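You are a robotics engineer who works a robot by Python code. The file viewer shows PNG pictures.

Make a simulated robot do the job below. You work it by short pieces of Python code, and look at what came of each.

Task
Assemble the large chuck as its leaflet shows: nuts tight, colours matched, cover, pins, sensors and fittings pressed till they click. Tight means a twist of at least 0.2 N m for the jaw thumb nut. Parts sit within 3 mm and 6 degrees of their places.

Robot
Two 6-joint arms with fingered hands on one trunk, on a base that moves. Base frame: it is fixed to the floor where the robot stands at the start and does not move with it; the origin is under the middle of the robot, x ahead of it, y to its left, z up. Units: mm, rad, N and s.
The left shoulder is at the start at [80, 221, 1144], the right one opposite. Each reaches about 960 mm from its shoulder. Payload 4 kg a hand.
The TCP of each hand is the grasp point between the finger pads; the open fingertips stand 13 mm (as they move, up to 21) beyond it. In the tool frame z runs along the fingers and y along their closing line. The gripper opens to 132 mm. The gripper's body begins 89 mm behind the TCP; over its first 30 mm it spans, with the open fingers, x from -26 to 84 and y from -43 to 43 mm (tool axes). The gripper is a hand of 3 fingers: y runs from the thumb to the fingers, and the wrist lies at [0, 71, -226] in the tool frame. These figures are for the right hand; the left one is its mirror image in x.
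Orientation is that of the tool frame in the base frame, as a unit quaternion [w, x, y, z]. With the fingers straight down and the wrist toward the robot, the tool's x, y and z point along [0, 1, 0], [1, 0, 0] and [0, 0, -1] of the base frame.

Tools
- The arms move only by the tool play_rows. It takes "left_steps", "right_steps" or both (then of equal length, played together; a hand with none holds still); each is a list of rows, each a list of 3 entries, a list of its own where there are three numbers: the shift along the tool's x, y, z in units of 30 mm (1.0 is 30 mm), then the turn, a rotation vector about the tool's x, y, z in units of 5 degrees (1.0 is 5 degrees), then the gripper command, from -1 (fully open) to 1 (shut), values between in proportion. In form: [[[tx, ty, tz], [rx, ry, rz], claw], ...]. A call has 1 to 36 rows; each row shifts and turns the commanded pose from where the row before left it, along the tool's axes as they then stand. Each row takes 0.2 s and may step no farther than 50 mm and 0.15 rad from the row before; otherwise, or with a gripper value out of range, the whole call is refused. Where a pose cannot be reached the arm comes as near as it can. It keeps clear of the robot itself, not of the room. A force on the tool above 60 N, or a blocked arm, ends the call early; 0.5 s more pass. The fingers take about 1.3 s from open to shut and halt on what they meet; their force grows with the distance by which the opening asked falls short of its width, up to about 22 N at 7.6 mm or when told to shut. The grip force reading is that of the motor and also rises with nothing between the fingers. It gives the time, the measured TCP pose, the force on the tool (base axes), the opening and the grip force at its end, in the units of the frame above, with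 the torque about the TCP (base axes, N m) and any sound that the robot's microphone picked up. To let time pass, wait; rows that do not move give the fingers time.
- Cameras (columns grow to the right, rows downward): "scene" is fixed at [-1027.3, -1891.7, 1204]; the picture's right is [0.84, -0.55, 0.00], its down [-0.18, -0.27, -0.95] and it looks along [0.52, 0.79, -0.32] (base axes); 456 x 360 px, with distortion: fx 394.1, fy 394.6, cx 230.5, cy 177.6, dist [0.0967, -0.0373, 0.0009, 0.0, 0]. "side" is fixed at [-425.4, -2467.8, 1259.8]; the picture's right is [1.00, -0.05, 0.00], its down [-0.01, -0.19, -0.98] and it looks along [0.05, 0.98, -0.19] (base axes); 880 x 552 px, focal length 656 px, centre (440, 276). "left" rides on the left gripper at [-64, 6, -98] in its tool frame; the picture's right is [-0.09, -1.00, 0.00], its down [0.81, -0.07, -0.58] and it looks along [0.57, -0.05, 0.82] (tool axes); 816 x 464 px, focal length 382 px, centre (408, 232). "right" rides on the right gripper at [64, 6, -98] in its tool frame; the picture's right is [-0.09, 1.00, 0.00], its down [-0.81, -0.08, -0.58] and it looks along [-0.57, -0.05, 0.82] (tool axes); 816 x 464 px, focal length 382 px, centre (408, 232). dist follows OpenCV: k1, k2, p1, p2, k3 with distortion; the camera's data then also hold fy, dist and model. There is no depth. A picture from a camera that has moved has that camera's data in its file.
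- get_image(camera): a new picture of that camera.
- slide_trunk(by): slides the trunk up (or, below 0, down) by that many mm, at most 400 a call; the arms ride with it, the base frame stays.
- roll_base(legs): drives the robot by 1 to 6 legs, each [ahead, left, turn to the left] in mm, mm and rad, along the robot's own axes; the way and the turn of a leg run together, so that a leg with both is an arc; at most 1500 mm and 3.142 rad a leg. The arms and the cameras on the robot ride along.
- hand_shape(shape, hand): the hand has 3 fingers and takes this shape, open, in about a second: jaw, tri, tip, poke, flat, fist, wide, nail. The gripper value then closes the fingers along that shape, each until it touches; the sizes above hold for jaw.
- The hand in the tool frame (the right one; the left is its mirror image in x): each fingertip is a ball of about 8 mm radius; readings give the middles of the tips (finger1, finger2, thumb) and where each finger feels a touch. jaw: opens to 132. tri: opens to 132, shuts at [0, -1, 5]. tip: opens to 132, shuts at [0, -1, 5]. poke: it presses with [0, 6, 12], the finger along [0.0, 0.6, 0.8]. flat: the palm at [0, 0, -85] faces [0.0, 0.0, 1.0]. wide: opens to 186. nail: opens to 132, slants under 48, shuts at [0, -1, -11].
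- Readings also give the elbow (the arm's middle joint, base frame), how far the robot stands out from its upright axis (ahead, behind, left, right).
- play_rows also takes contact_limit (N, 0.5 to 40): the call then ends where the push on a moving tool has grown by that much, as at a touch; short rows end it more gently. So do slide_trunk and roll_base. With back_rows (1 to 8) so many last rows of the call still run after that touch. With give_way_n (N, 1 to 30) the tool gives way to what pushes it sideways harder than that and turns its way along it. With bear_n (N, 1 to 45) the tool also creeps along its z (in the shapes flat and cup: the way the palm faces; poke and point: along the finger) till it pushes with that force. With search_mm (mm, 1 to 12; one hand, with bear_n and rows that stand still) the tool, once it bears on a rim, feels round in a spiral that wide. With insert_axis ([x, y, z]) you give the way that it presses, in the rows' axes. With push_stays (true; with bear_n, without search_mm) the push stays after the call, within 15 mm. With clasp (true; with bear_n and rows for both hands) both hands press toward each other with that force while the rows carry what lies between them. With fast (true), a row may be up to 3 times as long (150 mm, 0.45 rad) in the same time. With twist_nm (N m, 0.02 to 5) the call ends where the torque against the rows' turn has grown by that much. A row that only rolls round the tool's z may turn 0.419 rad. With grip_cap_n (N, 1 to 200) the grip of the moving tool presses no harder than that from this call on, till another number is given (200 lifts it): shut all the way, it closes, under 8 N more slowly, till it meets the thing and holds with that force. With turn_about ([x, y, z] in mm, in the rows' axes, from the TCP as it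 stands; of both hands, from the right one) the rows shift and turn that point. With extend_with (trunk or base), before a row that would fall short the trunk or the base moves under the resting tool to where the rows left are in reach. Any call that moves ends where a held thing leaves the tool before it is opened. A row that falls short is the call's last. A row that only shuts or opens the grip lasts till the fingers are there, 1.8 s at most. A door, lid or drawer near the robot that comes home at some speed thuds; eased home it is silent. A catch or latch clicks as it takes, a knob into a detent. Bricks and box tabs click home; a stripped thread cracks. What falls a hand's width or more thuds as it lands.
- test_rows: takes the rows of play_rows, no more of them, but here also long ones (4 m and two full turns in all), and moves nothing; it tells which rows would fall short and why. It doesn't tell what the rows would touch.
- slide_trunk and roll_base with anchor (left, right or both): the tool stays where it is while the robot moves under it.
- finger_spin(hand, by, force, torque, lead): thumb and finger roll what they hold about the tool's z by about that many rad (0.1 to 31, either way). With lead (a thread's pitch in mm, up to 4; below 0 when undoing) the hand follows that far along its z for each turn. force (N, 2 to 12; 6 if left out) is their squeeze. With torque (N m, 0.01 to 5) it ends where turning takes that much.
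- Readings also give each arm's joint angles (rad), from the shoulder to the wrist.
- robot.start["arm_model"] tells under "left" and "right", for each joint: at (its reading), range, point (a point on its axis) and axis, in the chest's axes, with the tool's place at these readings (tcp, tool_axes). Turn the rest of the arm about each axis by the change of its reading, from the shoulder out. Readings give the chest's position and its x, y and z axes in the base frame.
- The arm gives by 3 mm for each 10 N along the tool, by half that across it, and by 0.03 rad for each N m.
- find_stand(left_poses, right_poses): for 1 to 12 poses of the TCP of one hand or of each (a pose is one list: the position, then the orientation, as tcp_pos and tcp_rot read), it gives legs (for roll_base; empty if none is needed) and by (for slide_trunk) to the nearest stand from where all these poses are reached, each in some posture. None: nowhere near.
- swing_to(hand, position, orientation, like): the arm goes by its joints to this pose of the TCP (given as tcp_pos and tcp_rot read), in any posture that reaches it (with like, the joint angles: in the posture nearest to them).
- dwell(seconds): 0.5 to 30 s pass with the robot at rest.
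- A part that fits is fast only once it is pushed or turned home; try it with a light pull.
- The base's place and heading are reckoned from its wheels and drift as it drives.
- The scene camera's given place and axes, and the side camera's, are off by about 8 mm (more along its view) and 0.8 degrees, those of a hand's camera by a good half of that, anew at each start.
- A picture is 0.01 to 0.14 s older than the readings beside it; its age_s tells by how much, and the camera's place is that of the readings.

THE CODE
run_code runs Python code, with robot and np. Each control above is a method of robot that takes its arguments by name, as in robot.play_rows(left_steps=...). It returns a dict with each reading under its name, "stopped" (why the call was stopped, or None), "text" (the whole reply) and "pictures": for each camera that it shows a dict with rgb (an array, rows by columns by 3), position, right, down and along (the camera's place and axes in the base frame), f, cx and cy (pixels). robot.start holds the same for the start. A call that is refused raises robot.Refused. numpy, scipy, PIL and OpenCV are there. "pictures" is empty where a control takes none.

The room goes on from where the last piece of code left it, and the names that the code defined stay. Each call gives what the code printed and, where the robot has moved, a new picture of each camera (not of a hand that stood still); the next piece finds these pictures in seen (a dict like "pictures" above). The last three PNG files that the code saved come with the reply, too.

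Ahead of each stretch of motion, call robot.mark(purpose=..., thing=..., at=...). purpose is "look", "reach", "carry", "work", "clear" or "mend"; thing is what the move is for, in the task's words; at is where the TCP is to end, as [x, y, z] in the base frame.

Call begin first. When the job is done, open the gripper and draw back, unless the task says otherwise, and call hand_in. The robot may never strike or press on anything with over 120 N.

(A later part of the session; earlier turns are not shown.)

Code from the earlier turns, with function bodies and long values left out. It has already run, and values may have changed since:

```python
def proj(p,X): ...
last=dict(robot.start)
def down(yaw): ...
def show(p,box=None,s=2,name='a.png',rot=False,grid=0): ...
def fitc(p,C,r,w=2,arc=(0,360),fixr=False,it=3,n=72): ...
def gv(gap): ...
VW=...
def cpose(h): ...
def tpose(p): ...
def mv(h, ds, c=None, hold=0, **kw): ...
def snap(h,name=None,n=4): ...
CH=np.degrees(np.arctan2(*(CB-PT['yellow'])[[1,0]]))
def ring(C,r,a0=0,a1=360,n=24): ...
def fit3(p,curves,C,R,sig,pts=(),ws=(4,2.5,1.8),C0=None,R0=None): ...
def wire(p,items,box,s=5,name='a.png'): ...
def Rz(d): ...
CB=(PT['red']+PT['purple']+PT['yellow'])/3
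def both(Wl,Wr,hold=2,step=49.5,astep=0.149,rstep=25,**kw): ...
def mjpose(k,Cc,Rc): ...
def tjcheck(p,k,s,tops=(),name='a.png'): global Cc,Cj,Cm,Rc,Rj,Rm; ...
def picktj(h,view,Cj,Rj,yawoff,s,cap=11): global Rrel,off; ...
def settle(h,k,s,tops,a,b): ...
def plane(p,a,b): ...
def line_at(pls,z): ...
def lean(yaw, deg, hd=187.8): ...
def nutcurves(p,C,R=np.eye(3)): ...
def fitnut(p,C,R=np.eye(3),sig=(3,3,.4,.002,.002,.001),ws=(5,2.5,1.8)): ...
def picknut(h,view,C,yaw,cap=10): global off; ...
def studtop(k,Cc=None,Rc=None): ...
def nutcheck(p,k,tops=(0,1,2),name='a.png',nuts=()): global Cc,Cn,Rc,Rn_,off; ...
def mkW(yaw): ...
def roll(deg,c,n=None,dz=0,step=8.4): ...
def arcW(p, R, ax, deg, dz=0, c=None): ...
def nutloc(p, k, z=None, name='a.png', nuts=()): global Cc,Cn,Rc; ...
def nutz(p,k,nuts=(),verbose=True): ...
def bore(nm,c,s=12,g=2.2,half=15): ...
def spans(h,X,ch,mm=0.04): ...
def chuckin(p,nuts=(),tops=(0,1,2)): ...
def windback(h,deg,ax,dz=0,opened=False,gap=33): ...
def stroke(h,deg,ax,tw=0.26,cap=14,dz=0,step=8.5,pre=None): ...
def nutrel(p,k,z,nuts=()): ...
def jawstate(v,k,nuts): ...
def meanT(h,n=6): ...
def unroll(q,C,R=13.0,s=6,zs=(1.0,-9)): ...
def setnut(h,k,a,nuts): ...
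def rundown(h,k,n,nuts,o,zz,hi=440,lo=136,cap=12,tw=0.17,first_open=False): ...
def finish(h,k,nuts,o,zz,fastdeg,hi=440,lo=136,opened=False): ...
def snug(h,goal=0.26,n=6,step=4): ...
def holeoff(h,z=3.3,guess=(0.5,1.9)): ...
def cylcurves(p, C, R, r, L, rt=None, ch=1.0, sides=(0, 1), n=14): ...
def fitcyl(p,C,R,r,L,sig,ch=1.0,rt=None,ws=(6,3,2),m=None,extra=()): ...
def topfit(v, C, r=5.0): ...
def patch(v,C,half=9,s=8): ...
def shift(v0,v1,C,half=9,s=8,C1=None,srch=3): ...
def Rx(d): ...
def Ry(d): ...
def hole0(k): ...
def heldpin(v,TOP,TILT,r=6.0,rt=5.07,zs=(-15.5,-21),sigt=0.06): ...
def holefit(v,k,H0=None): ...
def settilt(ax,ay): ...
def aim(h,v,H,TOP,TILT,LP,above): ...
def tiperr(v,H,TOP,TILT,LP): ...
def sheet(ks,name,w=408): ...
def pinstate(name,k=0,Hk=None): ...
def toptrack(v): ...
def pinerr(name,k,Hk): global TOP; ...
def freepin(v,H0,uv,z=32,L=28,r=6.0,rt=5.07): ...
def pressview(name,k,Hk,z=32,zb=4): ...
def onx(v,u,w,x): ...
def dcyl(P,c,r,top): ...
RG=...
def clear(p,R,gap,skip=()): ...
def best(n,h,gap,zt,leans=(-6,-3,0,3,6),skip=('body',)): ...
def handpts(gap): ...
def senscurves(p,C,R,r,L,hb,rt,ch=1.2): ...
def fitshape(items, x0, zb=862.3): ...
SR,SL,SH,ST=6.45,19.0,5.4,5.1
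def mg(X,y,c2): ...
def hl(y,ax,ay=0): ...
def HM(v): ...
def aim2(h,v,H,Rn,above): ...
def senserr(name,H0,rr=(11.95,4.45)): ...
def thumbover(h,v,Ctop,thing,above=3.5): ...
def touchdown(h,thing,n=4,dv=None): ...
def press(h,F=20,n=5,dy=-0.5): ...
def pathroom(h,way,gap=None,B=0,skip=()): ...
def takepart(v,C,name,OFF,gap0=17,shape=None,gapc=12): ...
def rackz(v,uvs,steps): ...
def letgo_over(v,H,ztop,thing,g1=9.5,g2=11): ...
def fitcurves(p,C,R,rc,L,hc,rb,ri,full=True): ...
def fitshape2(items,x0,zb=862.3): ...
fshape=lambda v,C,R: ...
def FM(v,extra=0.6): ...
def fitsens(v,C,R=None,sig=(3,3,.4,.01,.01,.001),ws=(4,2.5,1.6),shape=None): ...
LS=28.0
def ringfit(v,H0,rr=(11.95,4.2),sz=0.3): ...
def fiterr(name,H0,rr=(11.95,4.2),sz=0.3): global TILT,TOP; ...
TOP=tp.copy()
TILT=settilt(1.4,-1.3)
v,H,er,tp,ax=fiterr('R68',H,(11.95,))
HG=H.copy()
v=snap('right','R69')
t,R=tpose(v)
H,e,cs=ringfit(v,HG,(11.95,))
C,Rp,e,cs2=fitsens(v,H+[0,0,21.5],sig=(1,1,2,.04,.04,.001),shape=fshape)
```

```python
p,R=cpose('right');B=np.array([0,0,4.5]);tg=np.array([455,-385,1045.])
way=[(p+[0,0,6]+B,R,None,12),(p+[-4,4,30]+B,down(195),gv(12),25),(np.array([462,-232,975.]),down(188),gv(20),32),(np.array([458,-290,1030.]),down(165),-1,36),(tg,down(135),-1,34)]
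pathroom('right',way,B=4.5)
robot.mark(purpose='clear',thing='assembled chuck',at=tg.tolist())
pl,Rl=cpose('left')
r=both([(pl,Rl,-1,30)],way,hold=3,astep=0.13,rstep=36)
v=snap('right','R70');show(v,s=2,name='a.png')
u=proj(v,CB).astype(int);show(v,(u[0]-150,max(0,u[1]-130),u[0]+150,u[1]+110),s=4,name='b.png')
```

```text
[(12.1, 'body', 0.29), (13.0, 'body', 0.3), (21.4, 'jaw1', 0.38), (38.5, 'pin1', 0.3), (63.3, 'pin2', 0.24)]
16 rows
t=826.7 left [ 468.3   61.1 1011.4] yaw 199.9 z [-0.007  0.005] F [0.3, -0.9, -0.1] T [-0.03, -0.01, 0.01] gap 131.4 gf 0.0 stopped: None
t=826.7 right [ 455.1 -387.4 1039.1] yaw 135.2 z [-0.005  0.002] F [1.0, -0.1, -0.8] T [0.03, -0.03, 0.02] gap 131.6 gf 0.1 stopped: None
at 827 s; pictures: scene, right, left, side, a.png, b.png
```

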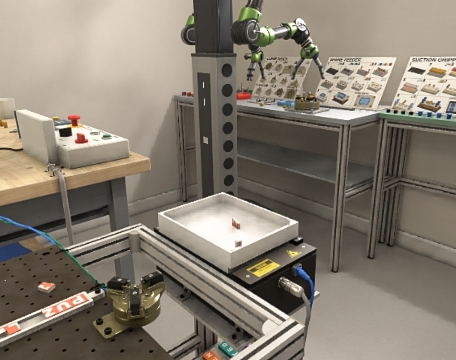

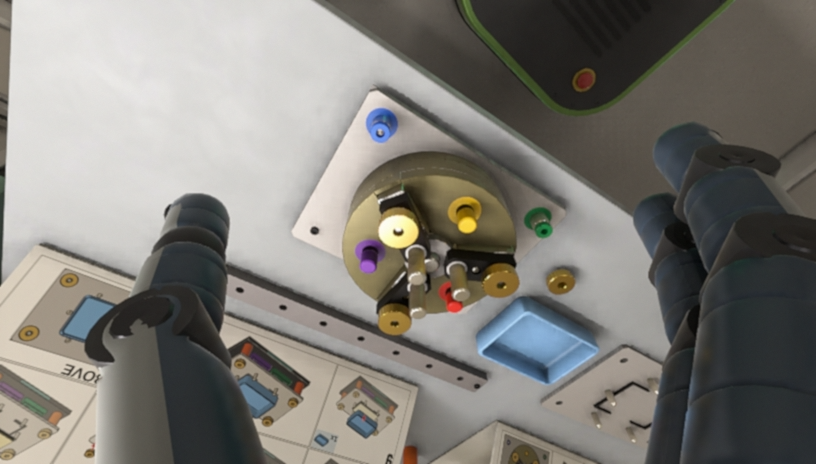

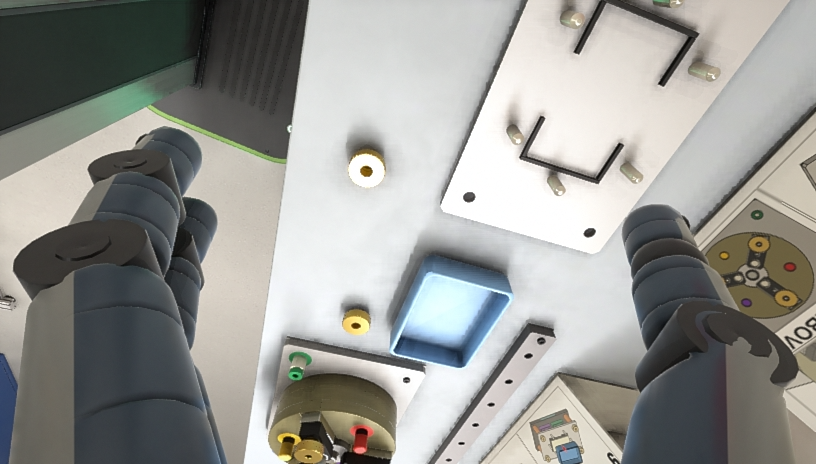

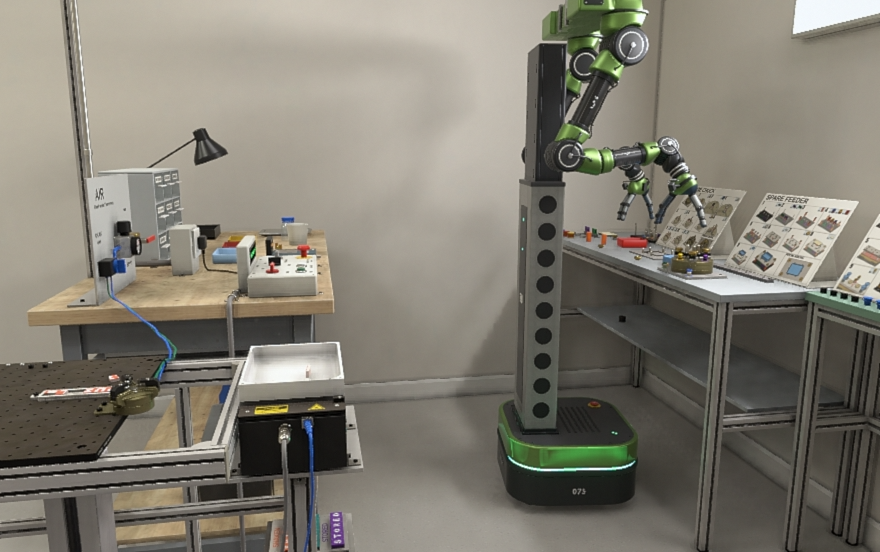

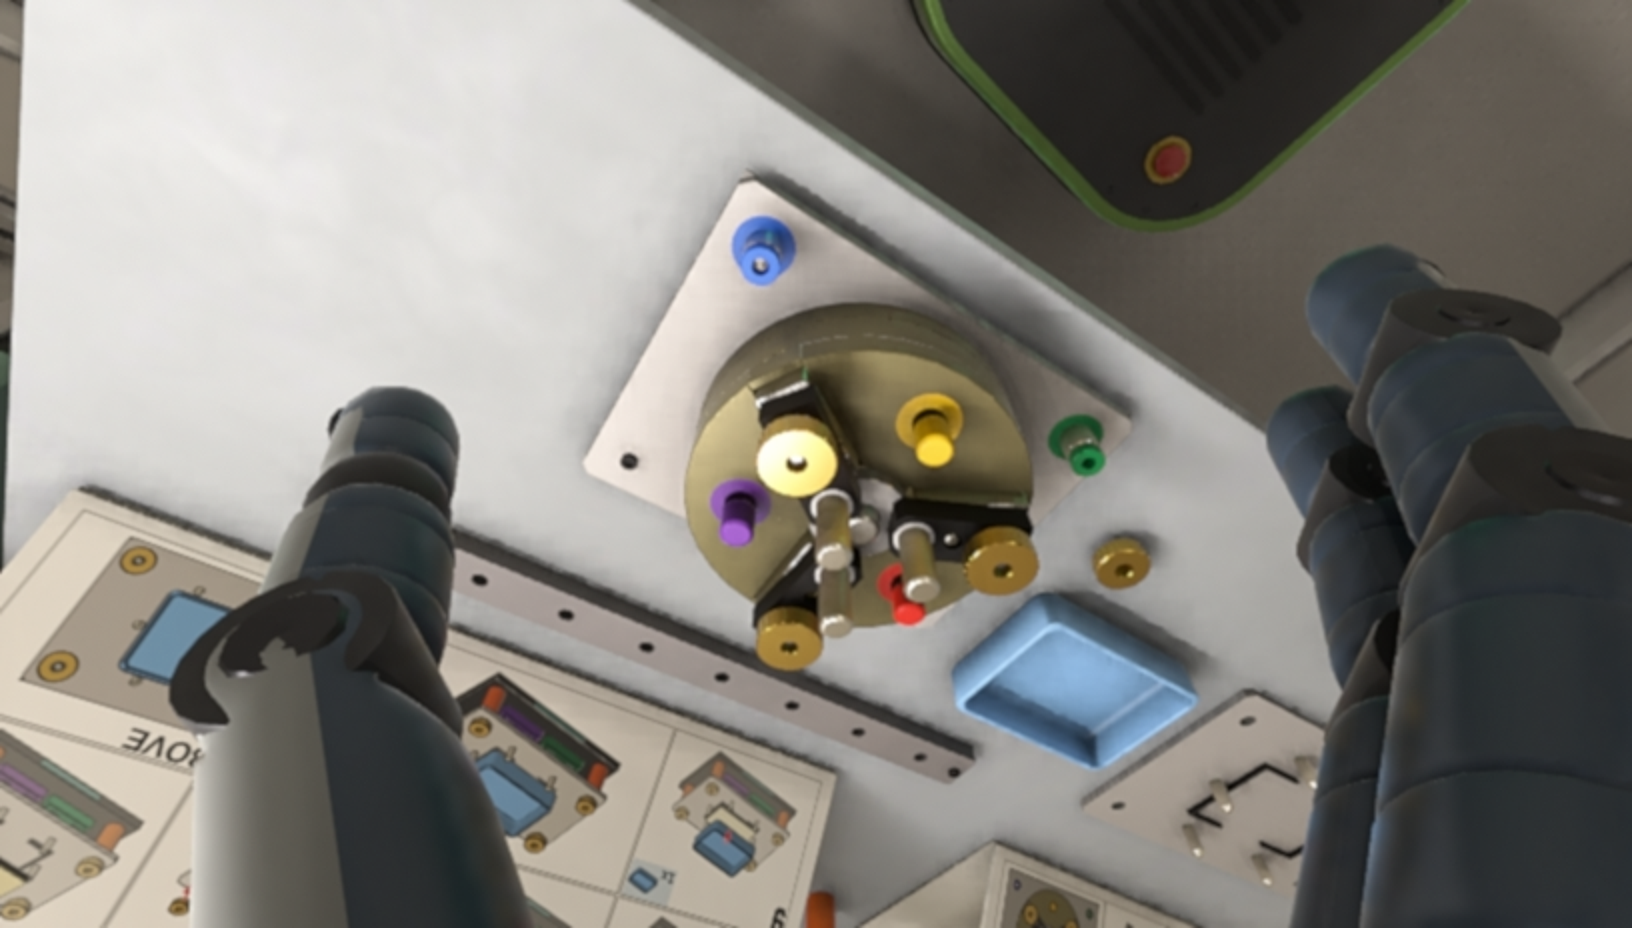

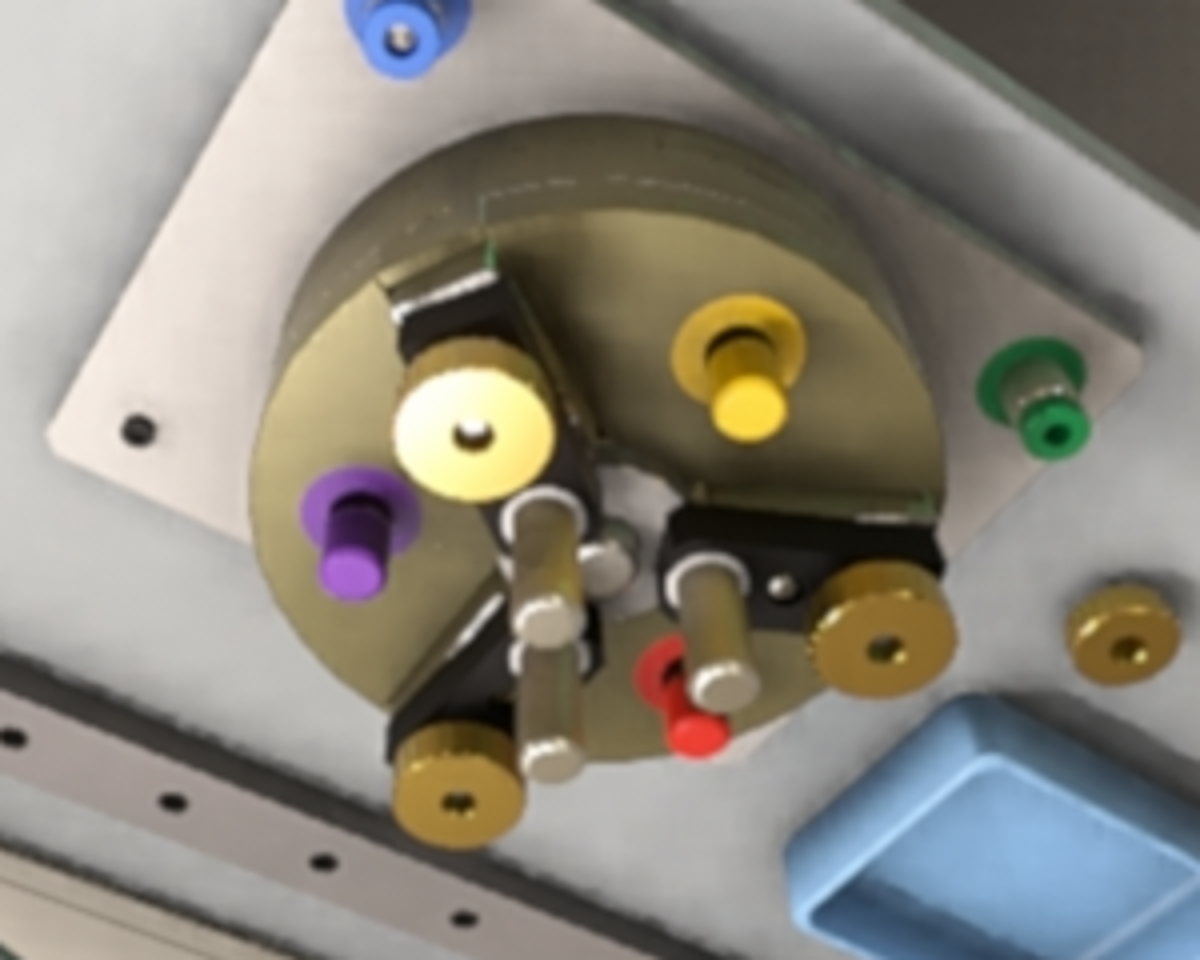

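```python
v=VW['R70']
cs=[c+RG[k]-CB for k in ('purple','yellow','blue','green') for c in [ring([0,0,0],11.95,n=40)]]
def farside(c,Cw):
    # keep the half of a ring that the part doesn't hide
    d=(v['position']-Cw)[:2];d/=np.linalg.norm(d);A=np.degrees(np.arctan2(d[1],d[0]));return ring(Cw-CB,11.95,A-110,A+110,30)
cs=[farside(None,RG[k]) for k in ('purple','yellow','blue','green')]+[ring([0,0,0],70,170,290,40)]
Cc,Rc,e=fit3(v,cs,CB,np.eye(3),np.array([4,4,2,.004,.004,.01]),ws=(4,2.5,1.5));print((Cc-CB).round(2),e)
W=lambda X:Cc+Rc@(X-CB)
items=[]
for k in ('purple','yellow','red'):
    C=W(RG[k]+[0,0,19]);items.append((senscurves(v,C,np.eye(3),SR,SL,SH,5.3),C,np.eye(3),'cyan'))
for k in ('blue','green'):
    C=W(RG[k]+[0,0,20]);items.append((fshape(v,C,np.eye(3)),C,np.eye(3),'red'))
for k in range(3):
    Rk=Rz(CH+120*k);C=W(CB+Rk@[19.4,2.1,48]);items.append((cylcurves(v,C,np.eye(3),6,28,rt=5.2),C,np.eye(3),'magenta'))
    C=W(CB+Rk@[50,0,32]);items.append(([ring([0,0,0],13,n=40)],C,np.eye(3),'cyan'))
wire(v,items,(335,95,575,345),s=5,name='a.png')
# jaws: pin ring and nut centre in each jaw's own frame, from the close pictures taken after the pins were pressed
for n,ks in (('R57',(0,1)),('R54',(0,1)),('R43',(2,0)),('R39',(2,0))):
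    w=VW[n];key='red' if n in('R57','R54') else 'purple';Hh,e,_=ringfit(w,RG[key],(11.95,));off=Hh-RG[key]
    for k in ks:
        Rk=Rz(CH+120*k);H0=CB+off+Rk@[19.4,2.1,20];d=(w['position']-H0)[:2];A=np.degrees(np.arctan2(d[1],d[0]))
        Hr,_,e1=fit3(w,[ring([0,0,0],7.54,A-100,A+100,30)],H0,np.eye(3),np.array([3,3,.05,.001,.001,.001]),ws=(5,2.5,1.6))
        N0=CB+off+Rk@[50,0,32];f=fitc(w,N0,3.3,w=1.5)
        a=Rk.T@(Hr-CB-off);b=Rk.T@(f['C']-CB-off);print(n,k,'pin',a[:2].round(1),'nut',b[:2].round(1),round(f['r'],1),'angle',round(np.degrees(np.arctan2(b[1]-a[1],b[0]-a[0])),1))
```

```text
[ 2.82  0.32 -1.21] 0.42
R57 0 pin [19.5  1.5] nut [50.7  0.6] 3.6 angle -1.7
R57 1 pin [19.6  1.8] nut [50.5  0.2] 2.4 angle -2.9
R54 0 pin [19.5  1.4] nut [50.7  0.5] 3.5 angle -1.6
R54 1 pin [19.4  1.8] nut [51.1  0. ] 3.4 angle -3.3
R43 2 pin [19.4  2.2] nut [50.5  0.3] 3.4 angle -3.5
R43 0 pin [19.2  1.1] nut [50.4 -2.1] 6.0 angle -5.8
R39 2 pin [19.4  2.2] nut [50.5  0.4] 3.3 angle -3.3
R39 0 pin [19.3  1.2] nut [51.1  0.3] 3.4 angle -1.5
at 827 s; pictures: a.png
```

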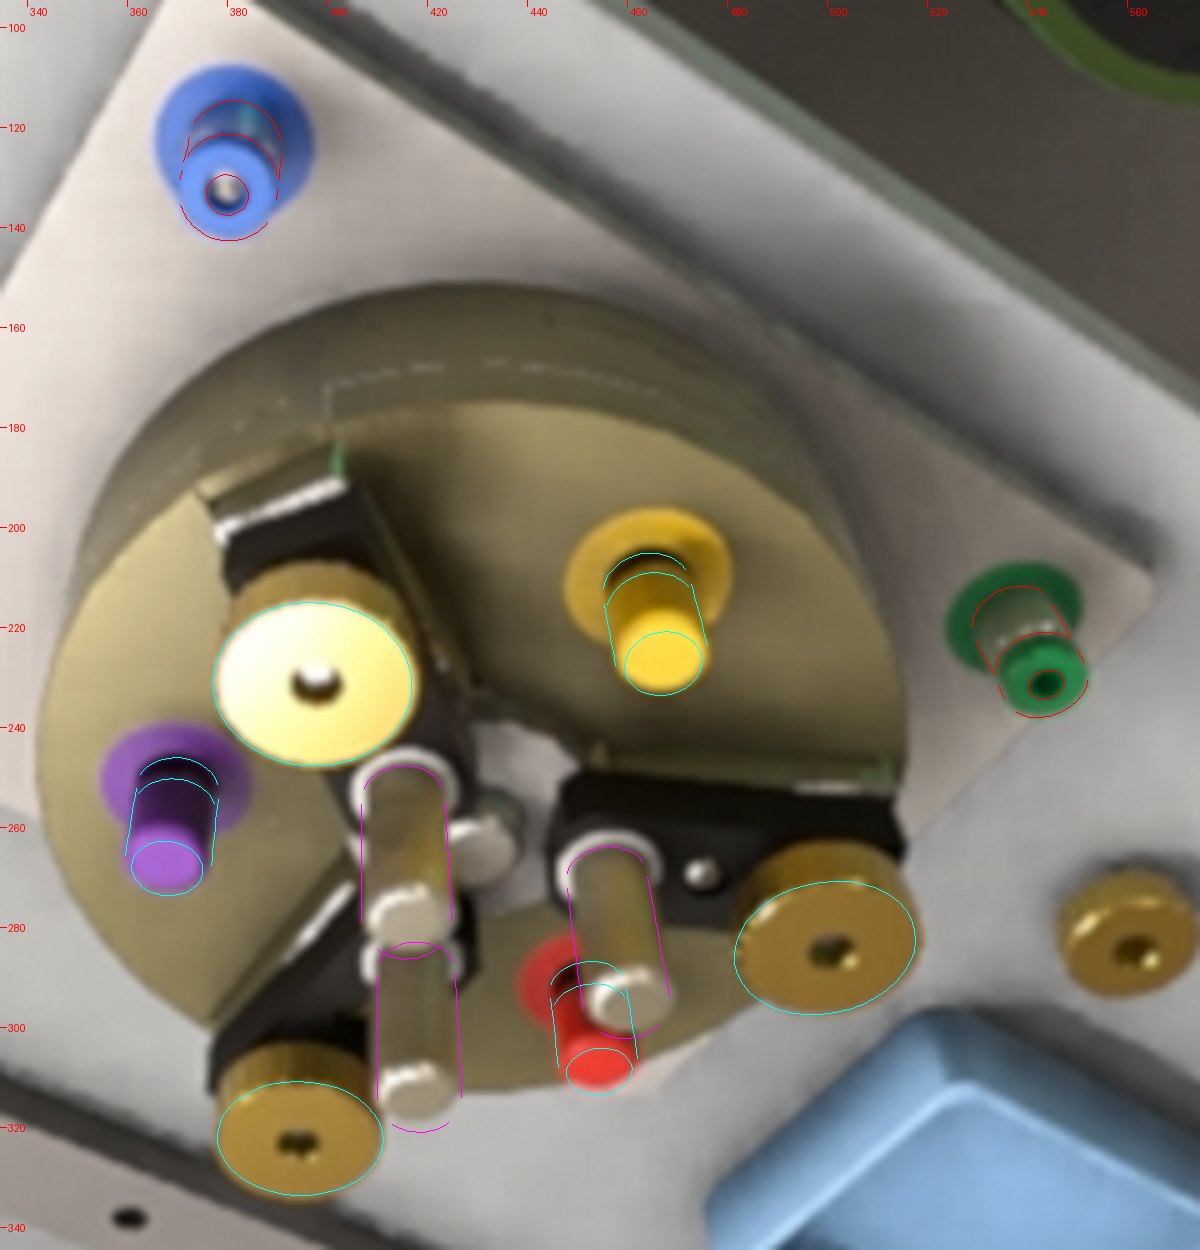

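Request:
hand_in()

```text
Handed in.
```

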